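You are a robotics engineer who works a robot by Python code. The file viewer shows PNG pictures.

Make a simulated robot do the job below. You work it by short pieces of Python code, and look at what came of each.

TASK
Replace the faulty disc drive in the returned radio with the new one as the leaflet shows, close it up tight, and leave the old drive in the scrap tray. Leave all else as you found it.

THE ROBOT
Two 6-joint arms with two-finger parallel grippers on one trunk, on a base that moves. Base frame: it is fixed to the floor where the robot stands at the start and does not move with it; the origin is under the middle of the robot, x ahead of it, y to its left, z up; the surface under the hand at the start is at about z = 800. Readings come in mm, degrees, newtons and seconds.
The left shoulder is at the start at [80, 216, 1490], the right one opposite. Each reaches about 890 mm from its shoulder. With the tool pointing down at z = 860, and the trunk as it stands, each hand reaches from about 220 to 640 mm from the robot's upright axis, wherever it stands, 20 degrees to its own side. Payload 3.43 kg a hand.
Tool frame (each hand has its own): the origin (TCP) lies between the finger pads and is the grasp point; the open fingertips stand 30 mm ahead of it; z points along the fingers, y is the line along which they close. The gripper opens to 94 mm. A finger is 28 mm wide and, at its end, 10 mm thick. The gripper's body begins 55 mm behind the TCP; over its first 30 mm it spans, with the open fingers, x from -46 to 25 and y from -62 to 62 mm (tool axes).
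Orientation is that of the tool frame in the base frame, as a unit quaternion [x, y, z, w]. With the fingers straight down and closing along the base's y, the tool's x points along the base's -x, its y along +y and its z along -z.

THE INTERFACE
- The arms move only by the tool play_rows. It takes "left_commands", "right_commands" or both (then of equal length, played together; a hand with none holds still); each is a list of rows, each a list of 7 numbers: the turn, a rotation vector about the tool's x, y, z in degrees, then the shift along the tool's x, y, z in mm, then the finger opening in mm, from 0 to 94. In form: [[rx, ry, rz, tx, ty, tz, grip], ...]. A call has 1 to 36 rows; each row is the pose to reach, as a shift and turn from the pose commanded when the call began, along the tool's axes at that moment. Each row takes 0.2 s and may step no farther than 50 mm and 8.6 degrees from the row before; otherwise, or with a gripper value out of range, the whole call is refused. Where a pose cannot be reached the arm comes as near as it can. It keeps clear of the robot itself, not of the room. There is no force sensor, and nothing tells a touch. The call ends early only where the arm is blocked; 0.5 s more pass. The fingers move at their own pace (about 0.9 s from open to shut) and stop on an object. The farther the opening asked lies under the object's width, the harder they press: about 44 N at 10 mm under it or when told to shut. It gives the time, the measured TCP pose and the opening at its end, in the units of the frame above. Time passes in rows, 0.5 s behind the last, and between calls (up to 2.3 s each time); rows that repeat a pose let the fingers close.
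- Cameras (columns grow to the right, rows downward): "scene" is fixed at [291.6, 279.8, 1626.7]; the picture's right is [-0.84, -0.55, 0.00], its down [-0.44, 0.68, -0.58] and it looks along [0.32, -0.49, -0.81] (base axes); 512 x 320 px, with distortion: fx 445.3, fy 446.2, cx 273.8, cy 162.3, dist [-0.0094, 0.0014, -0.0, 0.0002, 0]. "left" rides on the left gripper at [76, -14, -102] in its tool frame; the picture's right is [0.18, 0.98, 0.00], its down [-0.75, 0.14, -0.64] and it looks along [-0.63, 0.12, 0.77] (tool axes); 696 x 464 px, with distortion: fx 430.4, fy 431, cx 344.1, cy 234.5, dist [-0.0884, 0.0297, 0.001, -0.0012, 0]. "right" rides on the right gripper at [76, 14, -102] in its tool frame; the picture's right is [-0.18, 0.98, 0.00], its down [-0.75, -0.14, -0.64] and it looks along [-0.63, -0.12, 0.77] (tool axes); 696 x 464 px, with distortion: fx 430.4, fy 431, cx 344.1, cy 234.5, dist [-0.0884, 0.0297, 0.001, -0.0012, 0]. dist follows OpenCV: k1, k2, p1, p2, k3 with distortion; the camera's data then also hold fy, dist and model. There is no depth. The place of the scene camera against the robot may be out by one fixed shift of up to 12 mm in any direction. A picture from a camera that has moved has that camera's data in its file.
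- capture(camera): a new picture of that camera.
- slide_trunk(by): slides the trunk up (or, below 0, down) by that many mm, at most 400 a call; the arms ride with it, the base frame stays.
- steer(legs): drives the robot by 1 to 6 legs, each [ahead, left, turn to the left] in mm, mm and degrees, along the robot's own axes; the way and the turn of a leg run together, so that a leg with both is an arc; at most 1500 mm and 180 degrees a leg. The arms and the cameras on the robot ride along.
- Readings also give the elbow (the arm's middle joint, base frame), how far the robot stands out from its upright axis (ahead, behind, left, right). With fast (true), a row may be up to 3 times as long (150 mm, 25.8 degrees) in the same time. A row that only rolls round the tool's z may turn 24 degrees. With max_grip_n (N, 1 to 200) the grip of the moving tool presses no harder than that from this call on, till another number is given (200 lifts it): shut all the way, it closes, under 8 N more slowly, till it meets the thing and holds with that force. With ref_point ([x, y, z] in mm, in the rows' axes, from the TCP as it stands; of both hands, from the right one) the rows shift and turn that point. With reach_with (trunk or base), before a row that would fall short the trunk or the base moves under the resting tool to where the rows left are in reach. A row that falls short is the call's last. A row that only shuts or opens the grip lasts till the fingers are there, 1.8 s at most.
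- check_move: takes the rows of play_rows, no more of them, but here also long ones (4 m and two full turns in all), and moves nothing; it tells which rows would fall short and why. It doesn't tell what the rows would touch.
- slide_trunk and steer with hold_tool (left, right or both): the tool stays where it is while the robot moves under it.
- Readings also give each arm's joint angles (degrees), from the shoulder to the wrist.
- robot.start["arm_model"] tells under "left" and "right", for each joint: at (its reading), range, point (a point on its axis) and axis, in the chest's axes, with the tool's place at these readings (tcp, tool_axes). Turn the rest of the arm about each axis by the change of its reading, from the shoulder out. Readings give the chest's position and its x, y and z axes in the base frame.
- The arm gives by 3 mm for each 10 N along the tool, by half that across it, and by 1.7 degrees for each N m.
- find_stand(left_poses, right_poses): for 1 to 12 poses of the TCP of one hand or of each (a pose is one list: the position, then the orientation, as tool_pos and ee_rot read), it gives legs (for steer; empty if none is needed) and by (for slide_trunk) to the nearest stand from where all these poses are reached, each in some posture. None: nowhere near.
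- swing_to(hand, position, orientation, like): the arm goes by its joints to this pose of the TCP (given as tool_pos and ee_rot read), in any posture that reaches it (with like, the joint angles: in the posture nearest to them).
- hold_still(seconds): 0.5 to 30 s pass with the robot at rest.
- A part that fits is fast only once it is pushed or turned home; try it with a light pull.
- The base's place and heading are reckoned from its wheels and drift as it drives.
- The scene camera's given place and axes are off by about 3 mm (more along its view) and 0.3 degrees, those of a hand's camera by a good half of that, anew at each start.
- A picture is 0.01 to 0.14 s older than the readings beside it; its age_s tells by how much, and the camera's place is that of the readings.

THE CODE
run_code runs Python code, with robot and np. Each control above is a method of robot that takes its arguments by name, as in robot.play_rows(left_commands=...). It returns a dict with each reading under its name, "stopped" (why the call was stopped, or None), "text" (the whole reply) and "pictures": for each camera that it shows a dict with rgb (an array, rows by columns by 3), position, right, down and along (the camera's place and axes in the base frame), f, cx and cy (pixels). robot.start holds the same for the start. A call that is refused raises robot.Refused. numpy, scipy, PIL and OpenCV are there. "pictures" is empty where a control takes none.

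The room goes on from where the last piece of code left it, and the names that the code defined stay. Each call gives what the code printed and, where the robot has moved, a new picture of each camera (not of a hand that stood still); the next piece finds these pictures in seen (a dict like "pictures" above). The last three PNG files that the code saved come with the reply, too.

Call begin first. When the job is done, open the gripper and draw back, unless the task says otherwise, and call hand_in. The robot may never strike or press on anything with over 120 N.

Request:
begin()

```text
The code runs in /workdir/runs/start0.
time_s: 0.0
left_tool_pos: [500.1, 114.4, 1035.2]
left_ee_rot: [0.001, 1.0, 0.0, 0.0]
left_opening: 94.0
left_joint angles: [-13.4, 14.3, 0.0, 99.3, 0.0, -113.6, 13.4]
left_elbow: [201.3, 186.6, 1148.4]
right_tool_pos: [522.6, -341.5, 951.9]
right_ee_rot: [0.0, 1.0, 0.0, 0.001]
right_opening: 94.1
right_joint angles: [15.8, 17.0, 0.0, 80.1, 0.0, -97.1, -15.8]
right_elbow: [215.8, -255.5, 1154.0]
trunk travel left (down, up): [-822.0, 18.0]
robot x, y, heading: [-3.1, -0.3, -0.1]
stands out: [571.0, 332.0, 304.0, 403.0]
chest position: [0.5, 0.2, 1490.1]
chest axes: [[1.0, 0.0, -0.0002], [0.0, 1.0, 0.0], [0.0002, 0.0, 1.0]]
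at 0 s; pictures: scene, right, left
```

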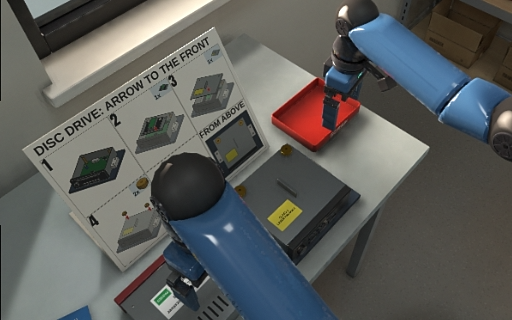

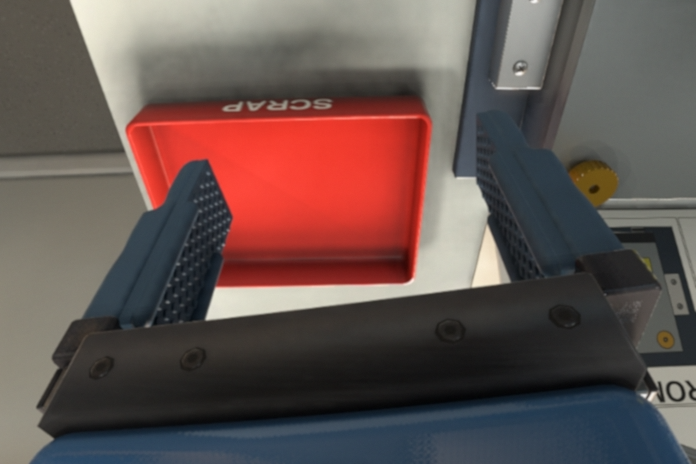

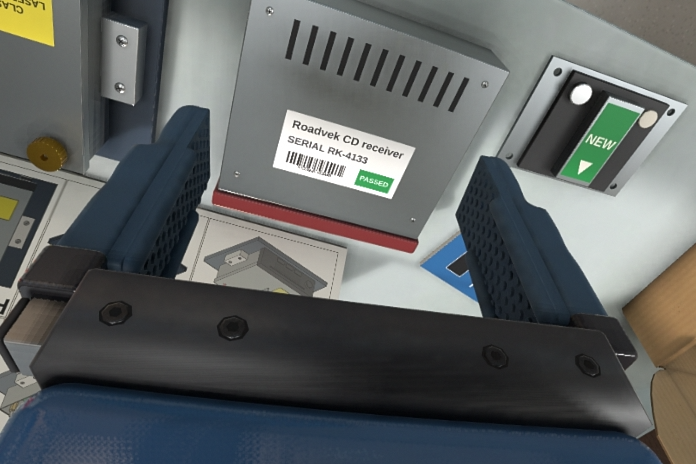

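```python
from PIL import Image
import cv2, json
s=robot.start
for k,v in s.items():
    if k!='pictures': print(k,v)
for k,p in s['pictures'].items():
    print(k,{a:b for a,b in p.items() if a!='rgb'})
Image.fromarray(s['pictures']['scene']['rgb']).resize((1536,960),Image.LANCZOS).save('a.png')
```

```text
stopped None
text time_s: 0.0
left_tool_pos: [500.1, 114.4, 1035.2]
left_ee_rot: [0.001, 1.0, 0.0, 0.0]
left_opening: 94.0
left_joint angles: [-13.4, 14.3, 0.0, 99.3, 0.0, -113.6, 13.4]
left_elbow: [201.3, 186.6, 1148.4]
right_tool_pos: [522.6, -341.5, 951.9]
right_ee_rot: [0.0, 1.0, 0.0, 0.001]
right_opening: 94.1
right_joint angles: [15.8, 17.0, 0.0, 80.1, 0.0, -97.1, -15.8]
right_elbow: [215.8, -255.5, 1154.0]
trunk travel left (down, up): [-822.0, 18.0]
robot x, y, heading: [-3.1, -0.3, -0.1]
stands out: [571.0, 332.0, 304.0, 403.0]
chest position: [0.5, 0.2, 1490.1]
chest axes: [[1.0, 0.0, -0.0002], [0.0, 1.0, 0.0], [0.0002, 0.0, 1.0]]
time_s 0.0
left_tool_pos [500.1, 114.4, 1035.2]
left_ee_rot [0.001, 1.0, 0.0, 0.0]
left_opening 94.0
left_joint angles [-13.4, 14.3, 0.0, 99.3, 0.0, -113.6, 13.4]
left_elbow [201.3, 186.6, 1148.4]
right_tool_pos [522.6, -341.5, 951.9]
right_ee_rot [0.0, 1.0, 0.0, 0.001]
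right_opening 94.1
right_joint angles [15.8, 17.0, 0.0, 80.1, 0.0, -97.1, -15.8]
right_elbow [215.8, -255.5, 1154.0]
trunk travel left (down, up) [-822.0, 18.0]
robot x, y, heading [-3.1, -0.3, -0.1]
stands out [571.0, 332.0, 304.0, 403.0]
chest position [0.5, 0.2, 1490.1]
chest axes [[1.0, 0.0, -0.0002], [0.0, 1.0, 0.0], [0.0002, 0.0, 1.0]]
arm_model {'left': {'at': [-13.39, 14.31, 0.0, 99.29, 0.0, -113.61, 13.39], 'range': [[-107.0, 107.0], [-66.0, 124.0], [0.0, 0.0], [2.0, 147.0], [-164.0, 164.0], [-115.0, 115.0], [-172.0, 172.0]], 'point': [[79.6, 215.7, 102.1], [79.7, 215.7, 0.2], [105.8, 209.5, -105.1], [201.8, 186.6, -341.8], [306.8, 161.6, -335.0], [499.3, 115.8, -248.5], [499.3, 115.8, -318.5]], 'axis': [[-0.0002, 0.0, 1.0], [-0.2315, -0.9728, 0.0], [0.0, 0.0, 0.0], [-0.2315, -0.9728, 0.0], [-0.8913, 0.2122, -0.4006], [-0.2315, -0.9728, -0.0001], [-0.0002, 0.0, 1.0]], 'slides': [False, False, False, False, False, False, False], 'tcp': [499.3, 115.8, -453.5], 'tool_axes': [[-1.0, -0.0001, -0.0002], [-0.0001, 1.0, 0.0], [0.0002, 0.0, -1.0]]}, 'right': {'at': [15.83, 16.98, 0.0, 80.08, -0.01, -97.05, -15.83], 'range': [[-107.0, 107.0], [-66.0, 124.0], [0.0, 0.0], [2.0, 147.0], [-164.0, 164.0], [-115.0, 115.0], [-172.0, 172.0]], 'point': [[79.6, -215.6, 102.1], [79.7, -215.6, 0.2], [110.2, -224.2, -103.7], [215.6, -254.1, -335.6], [317.0, -282.9, -359.8], [523.2, -341.3, -333.2], [523.2, -341.3, -403.2]], 'axis': [[0.0002, 0.0, -1.0], [-0.2728, -0.9621, 0.0], [0.0, 0.0, 0.0], [-0.2728, -0.9621, 0.0], [0.9548, -0.2707, 0.123], [-0.2728, -0.9621, 0.0001], [0.0002, -0.0001, -1.0]], 'slides': [False, False, False, False, False, False, False], 'tcp': [523.2, -341.3, -538.2], 'tool_axes': [[-1.0, 0.0, -0.0002], [0.0, 1.0, -0.0001], [0.0002, -0.0001, -1.0]]}}
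scene {'position': array([ 291.6,  279.8, 1626.7]), 'right': array([-0.8367, -0.5477,  0.    ]), 'down': array([-0.4449,  0.6797, -0.5832]), 'along': array([ 0.3194, -0.4879, -0.8124]), 'f': 445.3, 'cx': 273.8, 'cy': 162.3, 'fy': 446.2, 'dist': array([-0.0094,  0.0014, -0.    ,  0.0002,  0.    ]), 'model': 'radial', 'age_s': 0.04}
right {'position': array([ 446.1, -327.6, 1053.4]), 'right': array([1.835e-01, 9.830e-01, 5.000e-04]), 'down': array([ 0.7534, -0.1411,  0.6422]), 'along': array([ 0.6314, -0.1175, -0.7665]), 'f': 430.4, 'cx': 344.1, 'cy': 234.5, 'fy': 431.0, 'dist': array([-0.0884,  0.0297,  0.001 , -0.0012,  0.    ]), 'model': 'radial', 'age_s': 0.04}
left {'position': array([ 424.4,   99.9, 1137.3]), 'right': array([-1.838e-01,  9.830e-01,  5.000e-04]), 'down': array([0.7551, 0.1408, 0.6404]), 'along': array([ 0.6294,  0.118 , -0.7681]), 'f': 430.4, 'cx': 344.1, 'cy': 234.5, 'fy': 431.0, 'dist': array([-0.0884,  0.0297,  0.001 , -0.0012,  0.    ]), 'model': 'radial', 'age_s': 0.045}
at 0 s; pictures: a.png
```

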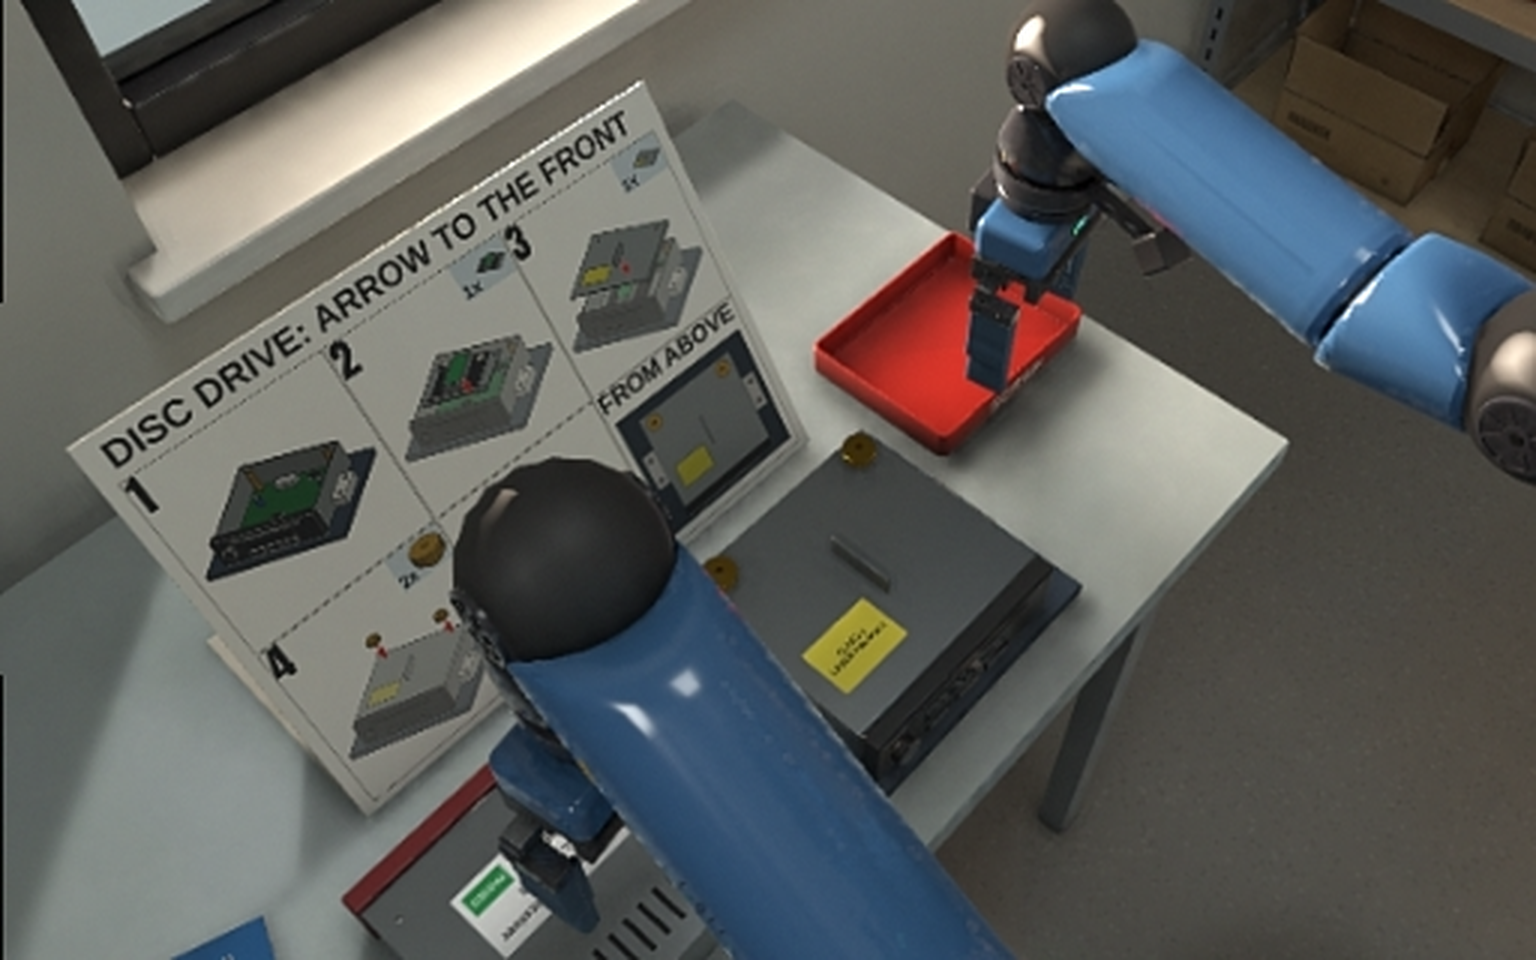

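```python
from scipy.spatial.transform import Rotation as Rot, Slerp
np.set_printoptions(precision=1,suppress=True,linewidth=150)
ST={'last':robot.start}
def upd(r):
    ST['last']=r; return r
def pose(h,r=None):
    r=r or ST['last']
    return np.array(r[h+'_tool_pos'],float), Rot.from_quat(r[h+'_ee_rot'])
def K(p): return np.array([[p['f'],0,p['cx']],[0,p.get('fy',p['f']),p['cy']],[0,0,1.]])
def RC(p):
    R=np.array([p['right'],p['down'],p['along']]).T
    u,_,vt=np.linalg.svd(R); return u@vt
def ray(p,uv):
    n=cv2.undistortPointsIter(np.array([[uv]],float),K(p),np.array(p['dist'],float),None,None,(cv2.TERM_CRITERIA_COUNT|cv2.TERM_CRITERIA_EPS,50,1e-9))[0,0]
    d=RC(p)@np.array([n[0],n[1],1.]); return np.array(p['position'],float),d/np.linalg.norm(d)
def onz(p,uv,z):
    o,d=ray(p,uv); return o+d*(z-o[2])/d[2]
def proj(p,X):
    X=np.atleast_2d(np.array(X,float))
    Xc=(X-np.array(p['position']))@RC(p)
    return cv2.projectPoints(Xc,np.zeros(3),np.zeros(3),K(p),np.array(p['dist'],float))[0][:,0]
def tri(obs):
    A=np.zeros((3,3));b=np.zeros(3);rs=[]
    for p,uv in obs:
        o,d=ray(p,uv);M=np.eye(3)-np.outer(d,d);A+=M;b+=M@o;rs.append((o,M))
    X=np.linalg.solve(A,b)
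    return X,[round(float(np.linalg.norm(M@(X-o))),2) for o,M in rs]
def Rdown(yaw=0,tilt=0):
    # fingers down; yaw about base z; tilt>0 swings fingers toward heading direction
    return Rot.from_euler('z',yaw,degrees=True)*Rot.from_euler('y',-tilt,degrees=True)*Rot.from_quat([0,1,0,0])
CMD={h:pose(h) for h in ('left','right')}
GR={'left':94,'right':94}
def mkrows(h,wps,step=30,astep=7):
    # wps: list of (pos,R,grip[,n])
    p0,R0=CMD[h]; p,R=p0,R0; rows=[]
    for w in wps:
        q,Q,g=np.array(w[0],float),w[1],w[2]
        n=max(1,int(np.ceil(np.linalg.norm(q-p)/step)),int(np.ceil(np.degrees((R.inv()*Q).magnitude())/astep)))
        if len(w)>3: n=max(n,w[3])
        rv=(R.inv()*Q).as_rotvec()
        for i in range(1,n+1):
            t=i/n; rows.append((p+(q-p)*t,R*Rot.from_rotvec(rv*t),g))
        p,R=q,Q
    return rows
def rel(h,rows):
    p0,R0=CMD[h]
    return [list(map(float,list((R0.inv()*R).as_rotvec(degrees=True))+list(R0.inv().apply(p-p0))+[g])) for p,R,g in rows]
def report(h,r):
    p,R=pose(h,r); e=(CMD[h][1].inv()*R).as_rotvec(degrees=True)
    print(h,'pos',p,'err',p-CMD[h][0],'rerr',np.round(e,2),'open',r[h+'_opening'],'t',r['time_s'],'stop',r['stopped'])
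def playabs(h,rows,quiet=False,**kw):
    r=None
    while rows:
        ch,rows=rows[:36],rows[36:]
        r=upd(robot.play_rows(**{h+'_commands':rel(h,ch)},**kw))
        CMD[h]=(ch[-1][0],ch[-1][1]); GR[h]=ch[-1][2]
        if r['stopped']:
            print('STOPPED',r['text']); CMD[h]=pose(h,r); break
    if not quiet: report(h,r)
    return r
def go(h,pos=None,R=None,g=None,step=30,astep=7,n=1,**kw):
    pos=CMD[h][0] if pos is None else pos; R=CMD[h][1] if R is None else R; g=GR[h] if g is None else g
    return playabs(h,mkrows(h,[(pos,R,g,n)],step,astep),**kw)
def chk(h,pos,R):
    return robot.check_move(**{h+'_commands':rel(h,[(np.array(pos,float),R,GR[h])])})['text']
def cap(c):
    r=robot.capture(camera=c); return r['pictures'][c]
def save(p,name,box=None,sc=2,flip=False):
    im=Image.fromarray(p['rgb'])
    if box: im=im.crop(box)
    im=im.resize((int(im.width*sc),int(im.height*sc)),Image.LANCZOS)
    if flip: im=im.rotate(180)
    im.save(name)
P0=robot.start['pictures']
sc=P0['scene']
for n,uv,z in [('leaflet BL',(372/3,812/3),800),('leaflet BR',(806/3,440/3),800),('table corner',(1288/3,440/3),800),('cradle',(1082/3,588/3),805),('tray',(945/3,450/3),800)]:
    print(n,onz(sc,uv,z))
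print('nutR',tri([(sc,(858/3,449/3)),(P0['right'],(593,183))]))
print('nutL',tri([(sc,(720/3,573/3)),(P0['left'],(46,153))]))
print('new',onz(P0['left'],(600,140),820))
```

```text
leaflet BL [718.8 160.3 800. ]
leaflet BR [ 651.4 -247.8  800. ]
table corner [ 336.  -454.3  800. ]
cradle [ 409.2 -241.6  805. ]
tray [ 555.6 -298.8  800. ]
nutR (array([ 588.1, -219.9,  866.2]), [1.16, 1.16])
nutL (array([601.5, -75.5, 880.5]), [2.14, 2.14])
new [544.  340.2 820. ]
at 0 s; pictures: none, as the robot has not moved
```

```python
go('left',[430,340,1060],Rdown(0))
go('right',[500,-330,1090])
go('right',[520,-70,1090],Rdown(5,25))
```

```text
left pos [ 484.3  165.2 1038.7] err [  54.3 -174.8  -21.3] rerr [ 0.  -0.6 -0.1] open 94.0 t 0.9 stop None
right pos [ 506.7 -331.4 1052.5] err [  6.7  -1.4 -37.5] rerr [ 0.1 -0.1 -0.1] open 94.1 t 2.1 stop None
right pos [ 528.5  -73.7 1050.5] err [  8.5  -3.7 -39.5] rerr [ 0.3 -0.3 -0.1] open 94.1 t 4.6 stop None
at 5 s; pictures: scene, right, left
```

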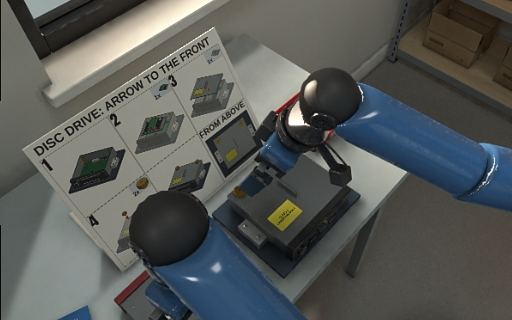

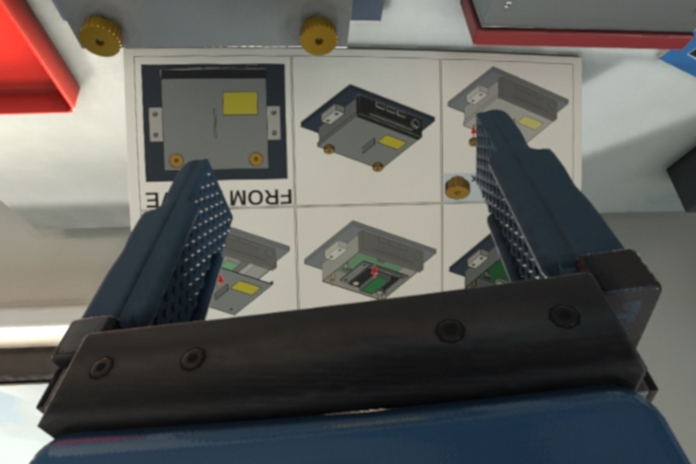

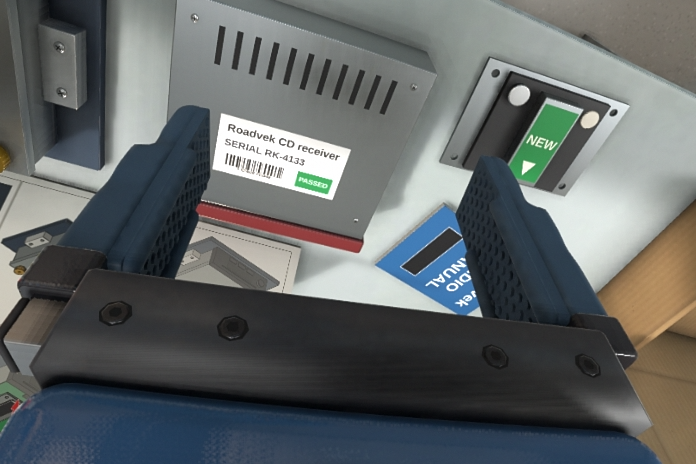

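```python
print(ST['last']['text'])
print([k for k in ST['last']])
for h in CMD: CMD[h]=pose(h)
print(chk('left',[430,340,1060],Rdown(0)))
print(chk('left',[480,340,1000],Rdown(0)))
print(chk('right',[520,-70,1090],Rdown(5,40)))
```

```text
time_s: 4.6
left_tool_pos: [485.1, 162.6, 1039.1]
left_ee_rot: [-0.001, 1.0, 0.001, 0.005]
left_opening: 94.0
left_joint angles: [-7.4, 10.8, 0.0, 104.7, -0.2, -115.0, 7.4]
left_elbow: [184.8, 201.5, 1141.9]
right_tool_pos: [528.5, -73.7, 1050.5]
right_ee_rot: [-0.043, 0.975, 0.007, 0.219]
right_opening: 94.1
right_joint angles: [-20.5, 7.2, 0.0, 107.8, -6.7, -90.6, 13.8]
right_elbow: [157.0, -186.6, 1137.3]
right joints allow a turn about the tool's z of: [150.0, -180.0]
trunk travel left (down, up): [-822.0, 18.0]
robot x, y, heading: [-3.1, -0.3, -0.1]
stands out: [559.0, 332.0, 304.0, 306.0]
chest position: [0.6, -0.2, 1490.1]
chest axes: [[1.0, 0.0, -0.0002], [0.0, 1.0, 0.0004], [0.0002, -0.0004, 1.0]]
['stopped', 'text', 'time_s', 'left_tool_pos', 'left_ee_rot', 'left_opening', 'left_joint angles', 'left_elbow', 'right_tool_pos', 'right_ee_rot', 'right_opening', 'right_joint angles', 'right_elbow', "right joints allow a turn about the tool's z of", 'trunk travel left (down, up)', 'robot x, y, heading', 'stands out', 'chest position', 'chest axes', 'pictures']
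left hand would fall short: row 1 (row 1: joint 5 at its end (1 is at the shoulder); short by 175.0 mm and 0.0 degrees; no clear posture reaches the last pose from here; it does with the base -100.0 mm ahead and 0.0 to the left; it does with the tool turned by [11.0, -11.0, 0.0] degrees about the base axes; with reach_with the robot looks for a place from which the rows are in reach)
every row is in reach
every row is in reach
at 5 s; pictures: scene
```

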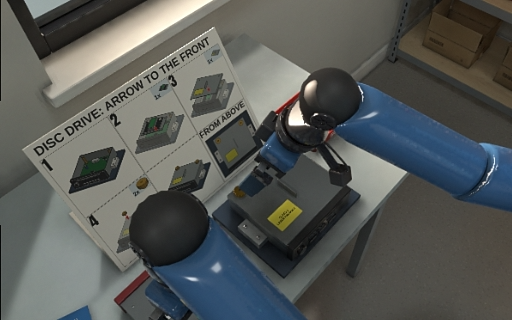

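```python
def playabs(h,rows,quiet=False,**kw):
    r=None
    while rows:
        ch,rows=rows[:36],rows[36:]
        r=upd(robot.play_rows(**{h+'_commands':rel(h,ch)},**kw))
        CMD[h]=(ch[-1][0],ch[-1][1]); GR[h]=ch[-1][2]
        extra=[l for l in r['text'].split('\n') if not l.startswith(('time_s','left_','right_','trunk travel','robot x','stands out','chest ','right joints allow','left joints allow','at '))]
        if extra: print('NOTE',extra)
        if r['stopped'] or 'short' in r['text']:
            report(h,r); CMD[h]=pose(h,r); raise RuntimeError('stopped/short: '+str(r['stopped']))
    if not quiet: report(h,r)
    return r
go('left',[480,340,1000],Rdown(0))
go('right',[560,-130,1060],Rdown(0,40))
a=cap('right'); save(a,'a.png',flip=True)
go('right',[570,-10,1060],Rdown(0,40))
b=cap('right'); save(b,'b.png',flip=True)
save(cap('scene'),'c.png',box=(0,20,300,300),sc=4)
```

```text
left pos [ 480.7  341.  1000.9] err [0.7 1.  0.9] rerr [ 0.1  0.3 -0. ] open 94.0 t 6.6 stop None
right pos [ 560.2 -130.9 1060.9] err [ 0.2 -0.9  0.9] rerr [-0.2  0.1  0.2] open 94.1 t 7.7 stop None
right pos [ 568.6   -7.9 1059.1] err [-1.4  2.1 -0.9] rerr [-0.1  0.1  0.1] open 94.1 t 9.2 stop None
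at 9 s; pictures: scene, right, left, a.png, b.png, c.png
```

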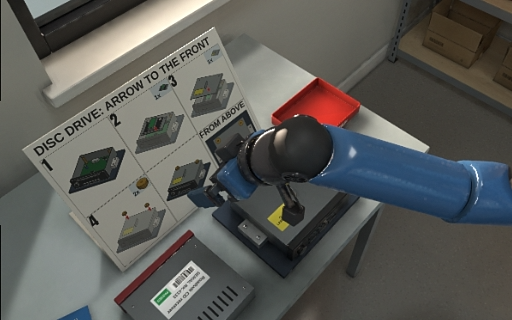

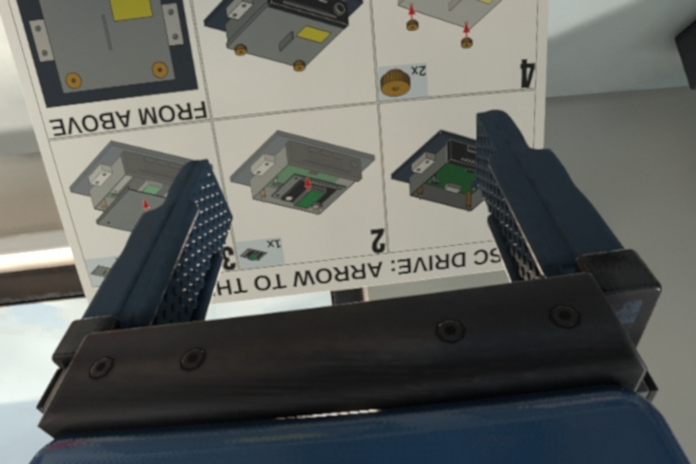

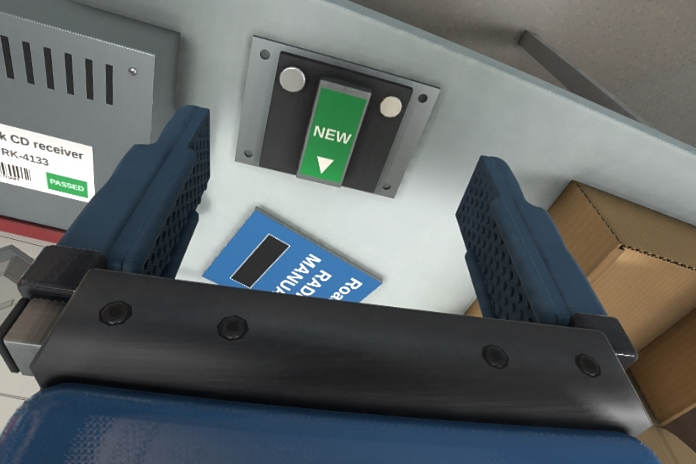

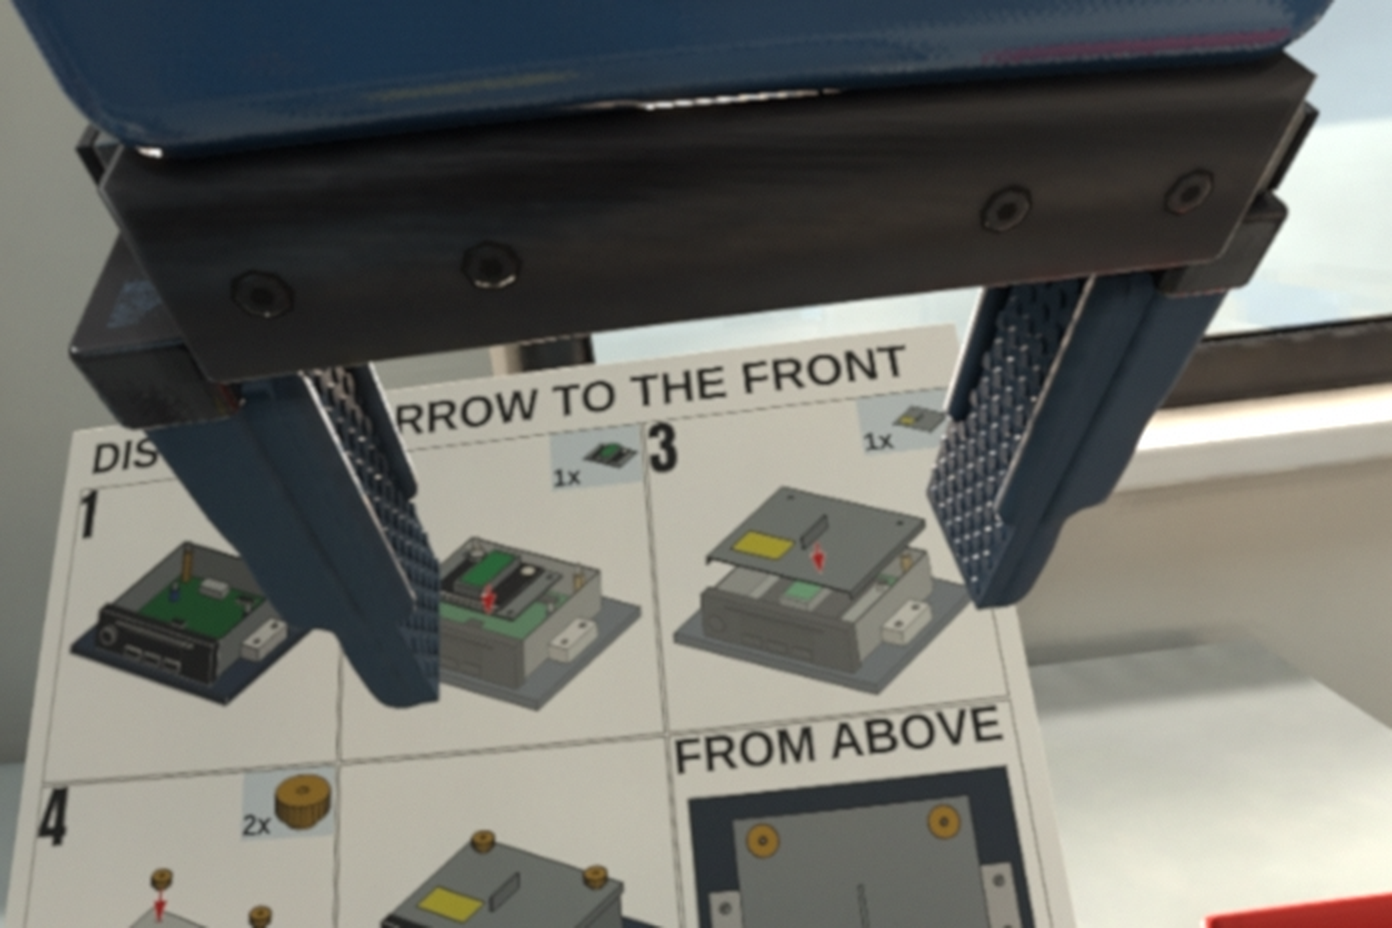

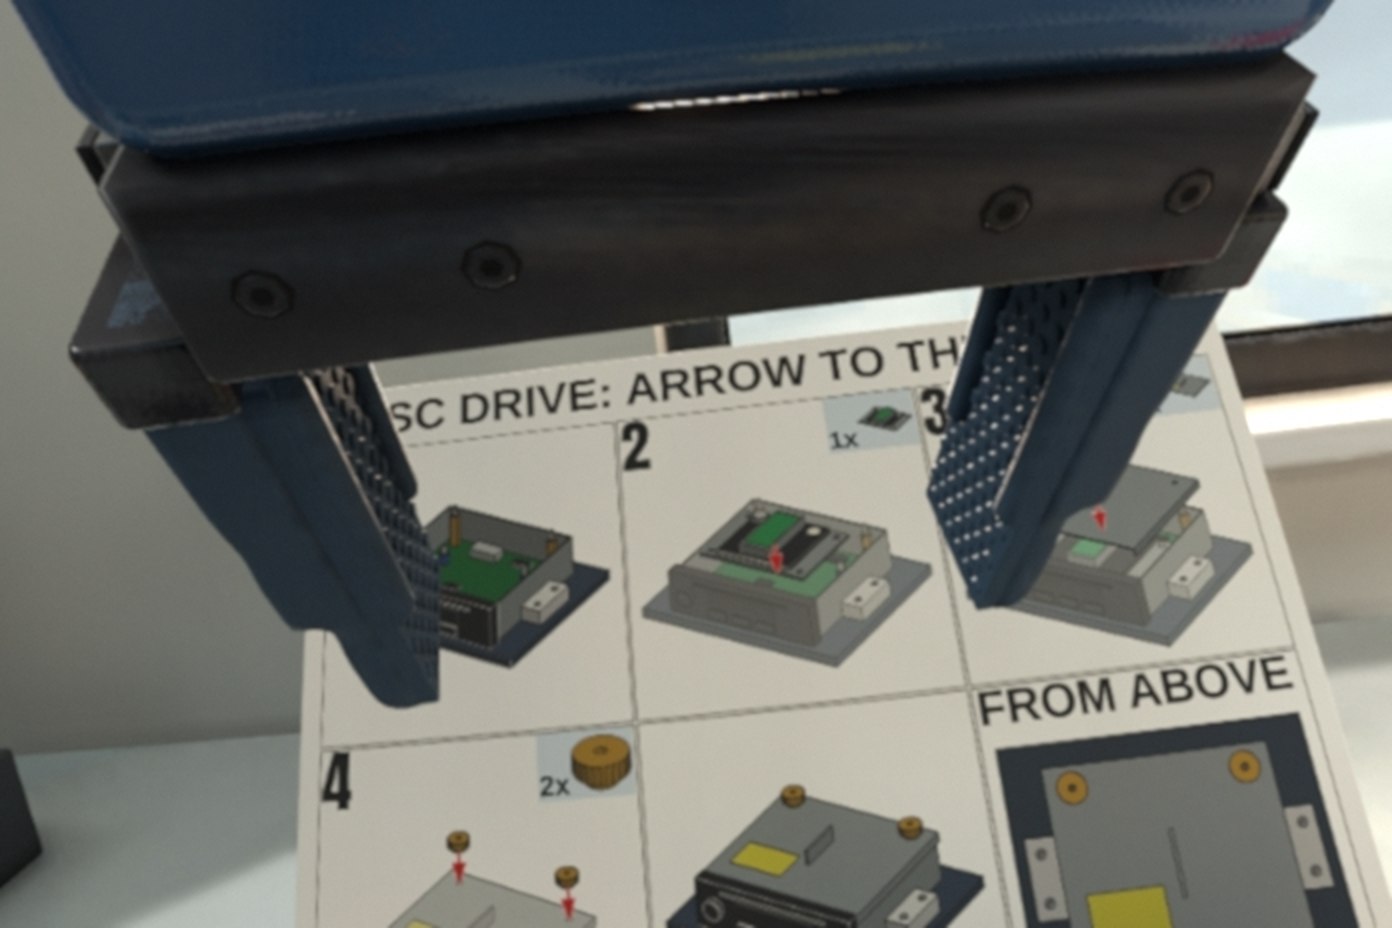

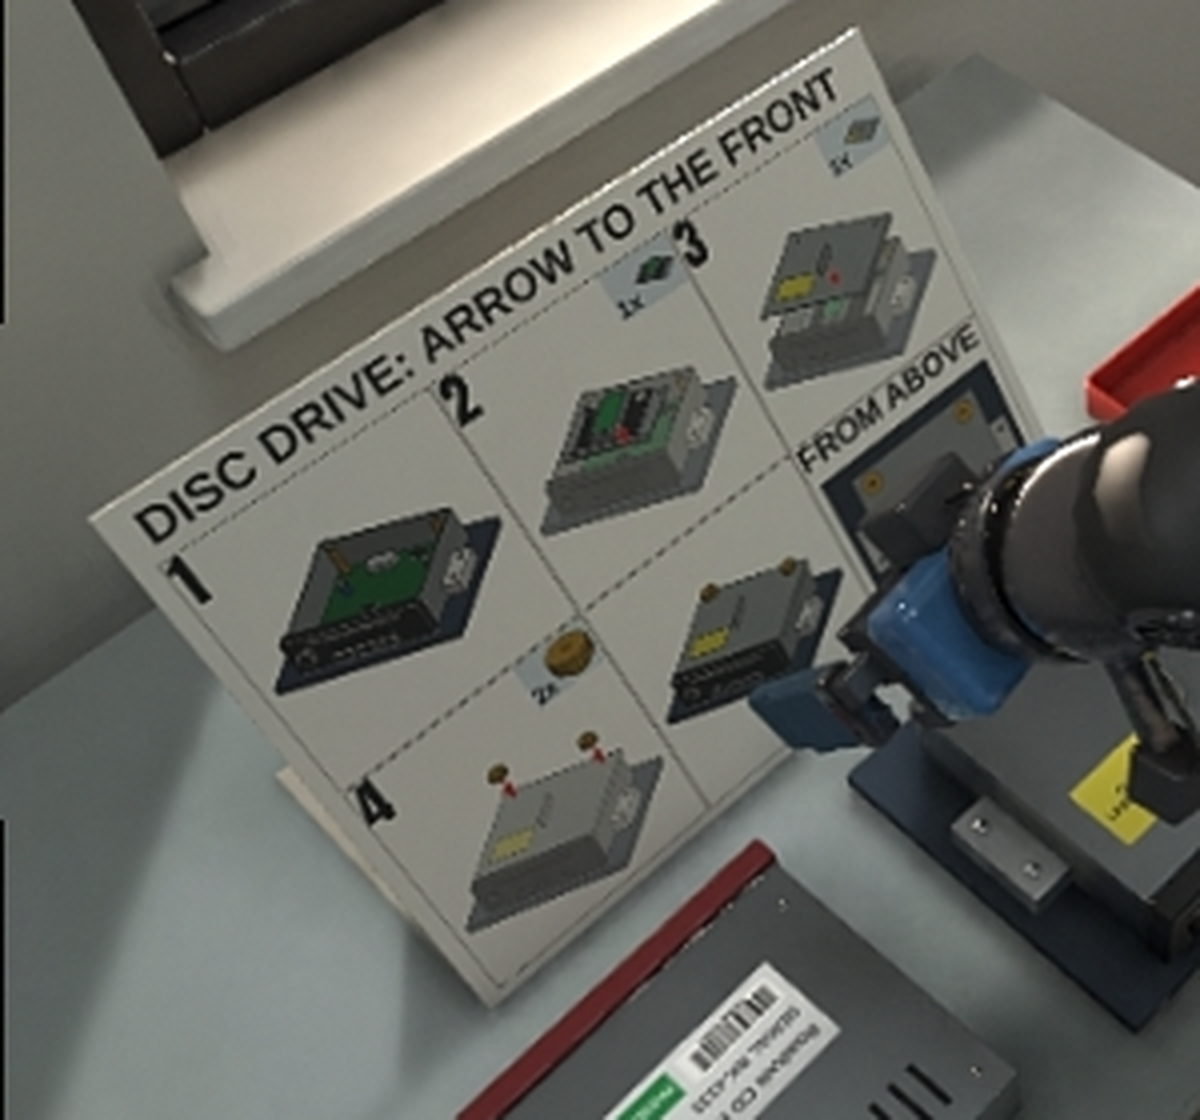

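```python
def unf(u,v,sc=2): return (695.5-u/sc+0.5/sc-0.0, 463.5-v/sc+0.5/sc)
print('TR',tri([(a,unf(953,325)),(sc,(856/4,20+28/4))]))
print('TL',tri([(a,unf(75,431)),(sc,(90/4,20+517/4))]))
print('mid',tri([(a,unf(666,735)),(b,unf(968,689))]))
print('mid2',tri([(a,unf(339,762)),(b,unf(637,722))]))
V=[]
go('right',[520,-150,1020],Rdown(0,0)); V.append(cap('right'))
go('right',[450,-150,990],Rdown(0,-5)); V.append(cap('right'))
go('right',[540,-150,960],Rdown(0,0)); V.append(cap('right'))
for i,p in enumerate(V): save(p,'abc'[i]+'.png')
```

```text
TR (array([ 794.4, -273.8, 1063.6]), [2.76, 2.76])
TL (array([ 867.6,  135.6, 1063.5]), [4.97, 4.97])
mid (array([ 744.6, -126.3,  925.7]), [0.18, 0.18])
mid2 (array([765.6,   5. , 927. ]), [0.07, 0.07])
right pos [ 521.3 -149.5 1019.3] err [ 1.3  0.5 -0.7] rerr [-0.5  0.1 -0.1] open 94.1 t 10.9 stop None
right pos [ 450.1 -149.3  991.4] err [0.1 0.7 1.4] rerr [-0.3  0.  -0.2] open 94.1 t 11.9 stop None
right pos [ 541.2 -149.5  961.9] err [1.2 0.5 1.9] rerr [-0.3  0.3 -0.1] open 94.1 t 13.2 stop None
at 13 s; pictures: scene, right, a.png, b.png, c.png
```

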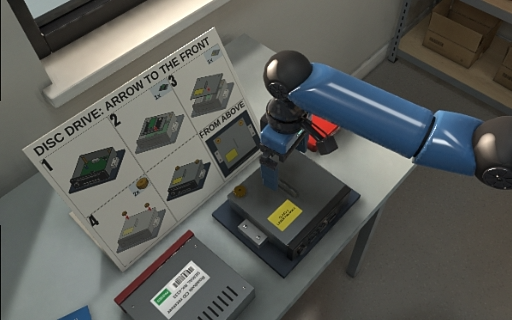

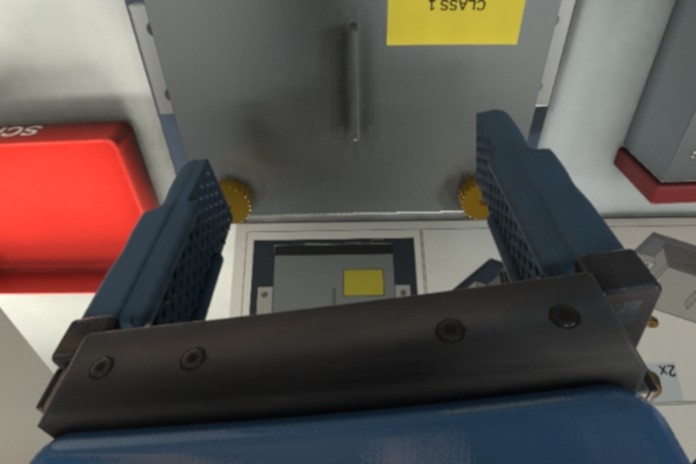

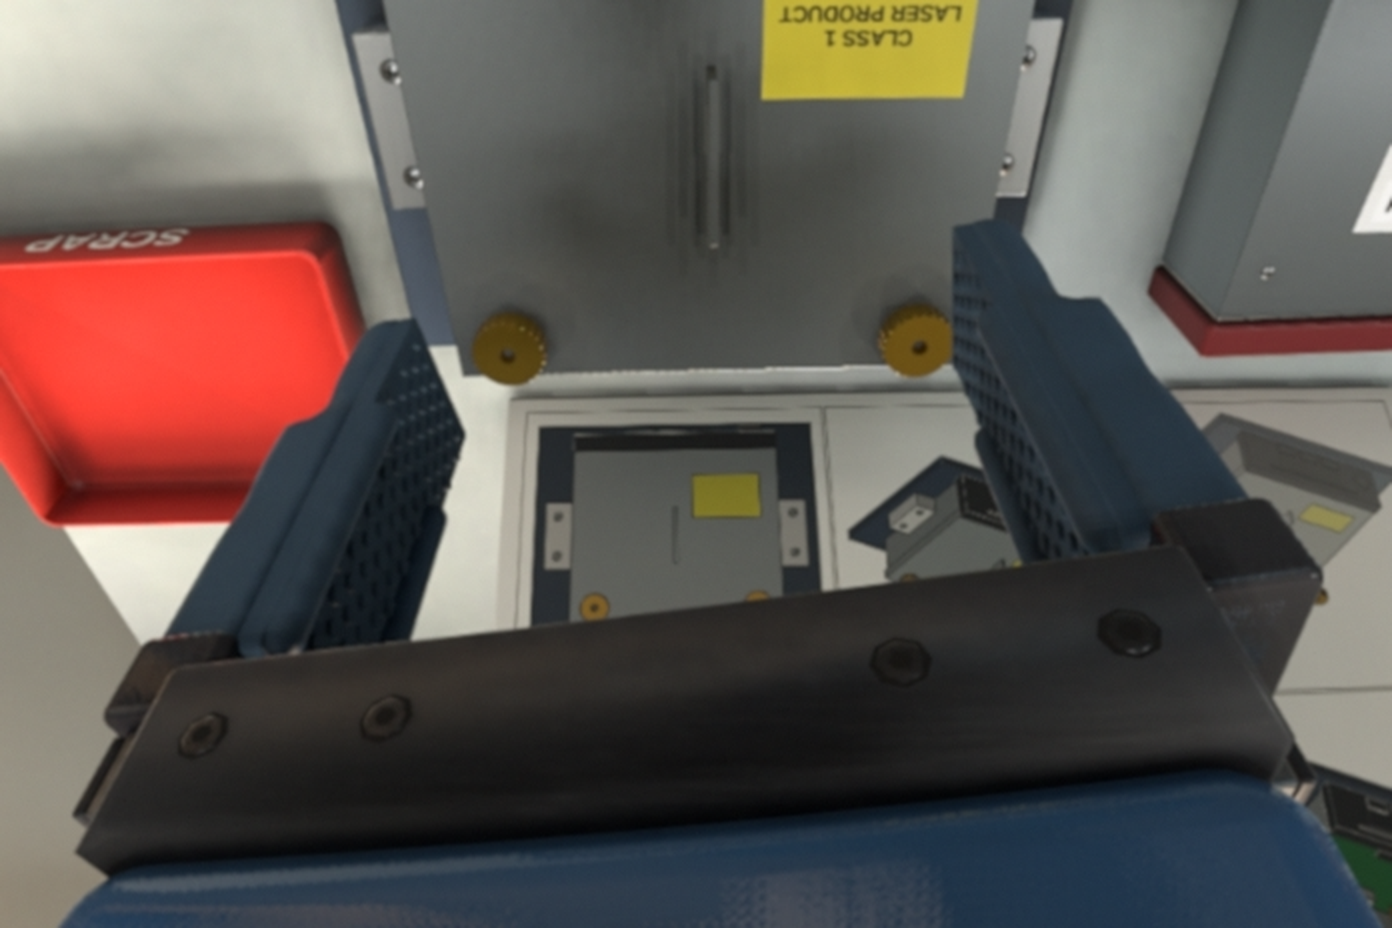

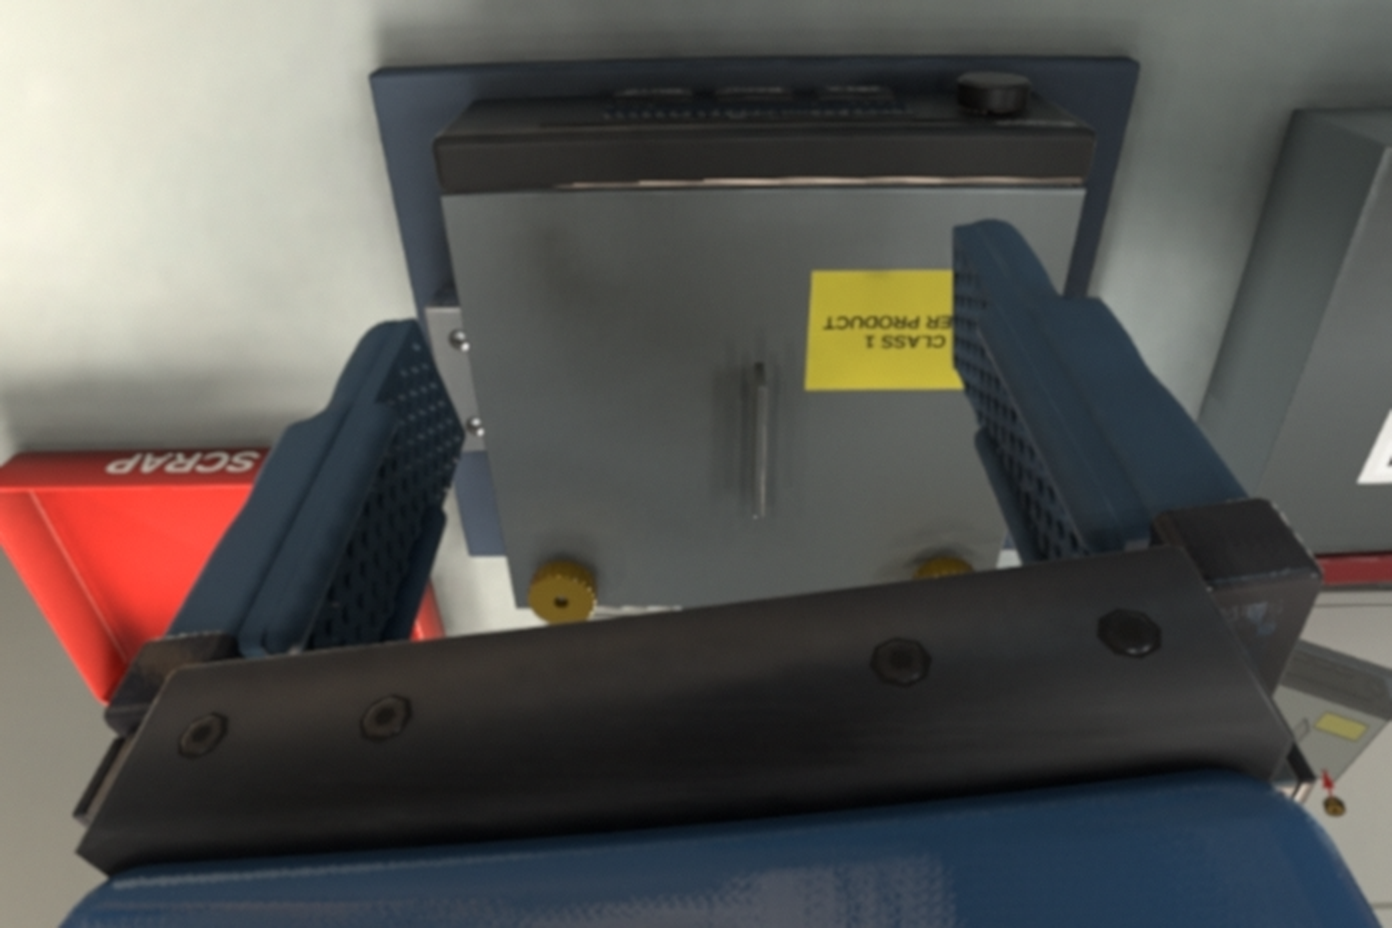

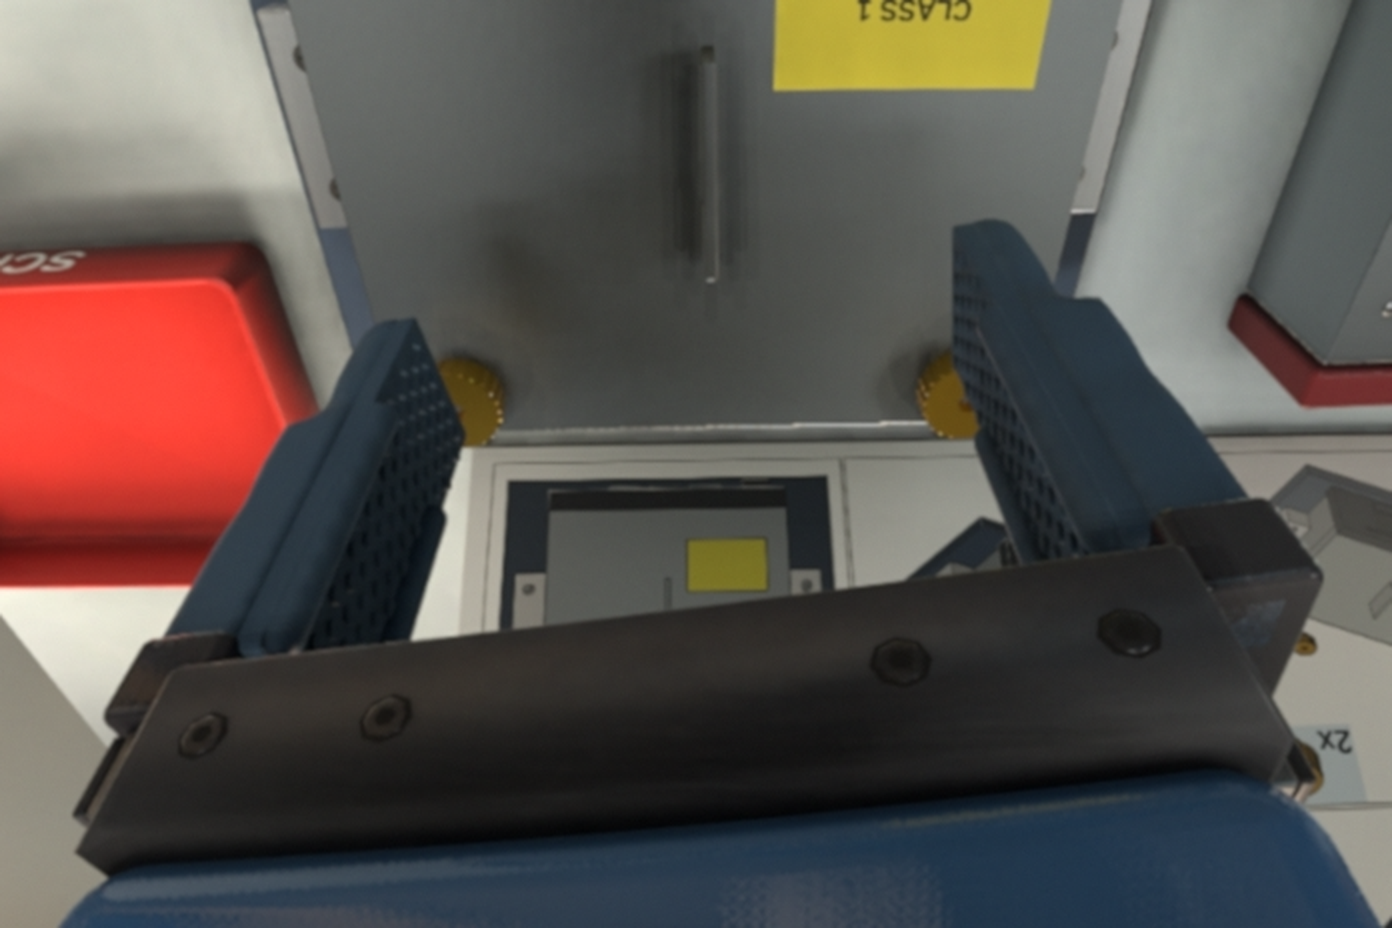

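```python
def h2(u,v,sc=2,box=(0,0)): return (box[0]+(u+0.5)/sc-0.5,box[1]+(v+0.5)/sc-0.5)
print('nutR',tri([(V[0],h2(508,356)),(V[1],h2(561,602)),(P0['right'],(595,189))]))
print('nutL',tri([(V[0],h2(920,347)),(V[2],h2(966,405)),(P0['left'],(44,156))]))
print('lab1',tri([(V[0],h2(762,99)),(V[1],h2(805,389)),(V[2],h2(774,90))]))
print('lab2',tri([(V[0],h2(964,97)),(V[2],h2(1035,88))]))
print('fin far',tri([(V[0],h2(714,247)),(V[1],h2(758,517)),(V[2],h2(711,282))]))
print('fin near base',tri([(V[0],h2(711,66)),(V[1],h2(759,364)),(V[2],h2(707,47))]))
print('lid backR',tri([(V[0],h2(463,376)),(V[1],h2(516,606))]))
for n,uv in [('frontR',(442,195)),('frontL',(1085,188))]: print(n,onz(V[1],h2(*uv),863))
for n,uv in [('cradleFR',(371,76)),('cradleFL',(1139,64)),('cradleBR',(469,555))]: print(n,onz(V[1],h2(*uv),808))
```

```text
nutR (array([ 587.4, -222.9,  874.1]), [0.48, 0.61, 0.17])
nutL (array([610. , -85. , 873.3]), [1.12, 1.37, 1.66])
lab1 (array([ 524.1, -126.5,  858.1]), [0.53, 0.29, 0.25])
lab2 (array([536.8, -63.3, 849.3]), [0.11, 0.11])
fin far (array([ 563.3, -148.1,  870.8]), [0.63, 0.13, 0.53])
fin near base (array([ 511.5, -140. ,  860. ]), [0.54, 0.16, 0.38])
lid backR (array([ 606. , -250. ,  851.7]), [0.02, 0.02])
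frontR [ 441.5 -219.4  863. ]
frontL [470.7 -42.7 863. ]
cradleFR [ 413.4 -248.6  808. ]
cradleFL [452.9  -5.6 808. ]
cradleBR [ 611.5 -281.7  808. ]
at 13 s; pictures: none, as the robot has not moved
```

```python
def mount(h,r,p):
    t,R=pose(h,r); return R.inv().apply(np.array(p['position'])-t), R.inv().as_matrix()@RC(p)
def capf(h):
    r=robot.capture(camera=h); p=r['pictures'][h]
    if h+'_tool_pos' in r: upd(r)
    p['tool']=pose(h); return p
r=robot.capture(camera='right'); print(r.keys())
p=capf('right'); print(mount('right',ST['last'],p)[0]); print(np.round(mount('right',ST['last'],p)[1],4).tolist())
MT={'right':mount('right',ST['last'],p)}
pl=capf('left'); MT['left']=mount('left',ST['last'],pl); print(MT['left'][0],np.round(MT['left'][1],4).tolist())
def viewpose(h,target,R,dist,uv=(344,130)):
    t,M=MT[h]; d=np.array([(uv[0]-344.1)/430.4,(uv[1]-234.5)/431,1]); d/=np.linalg.norm(d)
    return np.array(target,float)-R.apply(M@d)*dist-R.apply(t)
lab=np.array([512,-96,859.])
plan=[(0,0,210,(344,130)),(45,0,210,(344,130)),(90,0,210,(344,130)),(130,0,210,(344,130)),(45,10,230,(344,190)),(0,15,230,(344,100)),(-45,0,210,(344,130)),(-90,0,210,(344,130)),(-130,0,210,(344,130)),(-60,-10,220,(344,180)),(-10,-10,240,(250,70))]
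for y,t,d,uv in plan:
    R=Rdown(y,t); q=viewpose('right',lab,R,d,uv); print(y,t,q,chk('right',q,R)[:90])
```

```text
dict_keys(['stopped', 'text', 'taken', 'pictures'])
[  77.1   13.5 -102.1]
[[-0.1845, -0.7544, -0.63], [0.9828, -0.1415, -0.1184], [0.0002, -0.641, 0.7675]]
[  75.4  -15.1 -101. ] [[0.1847, -0.7534, -0.6311], [0.9828, 0.1402, 0.1203], [-0.0021, -0.6425, 0.7663]]
0 0 [497.9 -92.3 945.3] every row is in reach
45 0 [ 499.3 -103.4  945.3] every row is in reach
90 0 [ 508.3 -110.1  945.3] every row is in reach
130 0 [ 518.2 -109.2  945.3] every row is in reach
45 10 [ 459.5 -133.8  937.8] every row is in reach
0 15 [474.2 -93.1 963.1] every row is in reach
-45 0 [504.6 -83.3 945.3] every row is in reach
-90 0 [515.7 -81.9 945.3] every row is in reach
-130 0 [524.  -87.6 945.3] every row is in reach
-60 -10 [507.1 -70.5 947.8] every row is in reach
-10 -10 [551.4 -54.3 975.6] every row is in reach
at 13 s; pictures: scene
```

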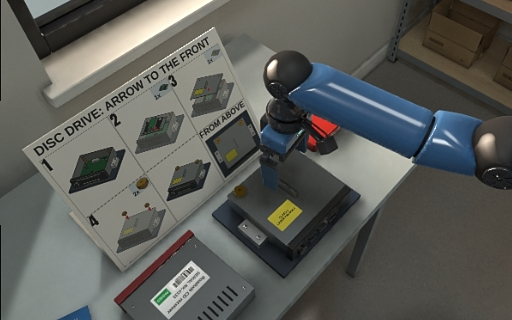

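```python
CAL=[]
for y,t,d,uv in plan:
    R=Rdown(y,t); q=viewpose('right',lab,R,d,uv)
    r=go('right',q,R,astep=8)
    p=capf('right'); p['cmd']=CMD['right']; CAL.append(p)
    m=mount('right',ST['last'],p); print('   mount',m[0],np.round(Rot.from_matrix(MT['right'][1].T@m[1]).as_rotvec(degrees=True),2).tolist(), list(r['pictures'].keys()))
def sheet(ps,name,cols=3,sc=0.75):
    ims=[cv2.resize(p['rgb'] if isinstance(p,dict) else p,None,fx=sc,fy=sc,interpolation=cv2.INTER_AREA if sc<1 else cv2.INTER_CUBIC) for p in ps]
    while len(ims)%cols: ims.append(np.zeros_like(ims[0]))
    Image.fromarray(np.vstack([np.hstack(ims[i:i+cols]) for i in range(0,len(ims),cols)])).save(name)
sheet(CAL,'a.png')
```

```text
right pos [496.9 -90.3 946.1] err [-1.   2.   0.8] rerr [0.  0.2 0. ] open 94.1 t 14.2 stop None
   mount [  77.6   12.8 -102.3] [-0.16, 0.04, 0.01] []
right pos [ 499.  -103.6  945.4] err [-0.3 -0.2  0.1] rerr [-0.2  0.2 -0. ] open 94.1 t 15.8 stop None
   mount [  75.9   13.5 -101.9] [0.01, 0.11, -0.12] []
right pos [ 509.6 -109.5  946.4] err [1.3 0.6 1.1] rerr [-0.5 -0.2  0.2] open 94.1 t 17.5 stop None
   mount [  77.4   17.  -101.9] [-0.16, -0.11, -0.19] []
right pos [ 518.5 -109.3  946.6] err [ 0.3 -0.1  1.3] rerr [-0.1 -0.5  0.1] open 94.1 t 18.9 stop None
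   mount [  75.5   13.1 -100.8] [-0.14, 0.03, -0.01] []
right pos [ 458.3 -133.7  938. ] err [-1.2  0.1  0.2] rerr [-0.1  0.2  0.3] open 94.1 t 21.5 stop None
   mount [  76.7   14.5 -102.1] [-0.09, 0.02, 0.04] []
right pos [472.7 -92.4 963.2] err [-1.5  0.7  0.1] rerr [-0.1  0.2  0. ] open 94.1 t 23.3 stop None
   mount [  77.7   14.  -103.2] [-0.12, 0.23, 0.06] []
right pos [505.3 -83.2 945.8] err [0.7 0.1 0.5] rerr [0.1 0.5 0. ] open 94.1 t 25.0 stop None
   mount [  76.5   14.3 -103.5] [-0.1, 0.0, 0.05] []
right pos [515.4 -81.  944.9] err [-0.3  0.9 -0.4] rerr [0.1 0.2 0. ] open 94.1 t 26.9 stop None
   mount [  74.    14.6 -103.4] [-0.04, 0.01, -0.02] []
right pos [523.4 -87.1 945.8] err [-0.6  0.5  0.5] rerr [ 0.2  0.1 -0.1] open 94.1 t 28.3 stop None
   mount [  75.3   14.4 -102.5] [-0.17, -0.13, -0.04] []
right pos [507.  -69.2 948.4] err [-0.1  1.3  0.6] rerr [ 0.   0.3 -0.4] open 94.1 t 30.4 stop None
   mount [  75.1   13.8 -102.9] [-0.16, -0.09, 0.08] []
right pos [550.8 -52.5 975.9] err [-0.6  1.8  0.3] rerr [-0.2  0.3  0. ] open 94.1 t 32.2 stop None
   mount [  76.2   14.2 -102.8] [-0.04, -0.03, -0.01] []
at 32 s; pictures: scene, right, a.png
```

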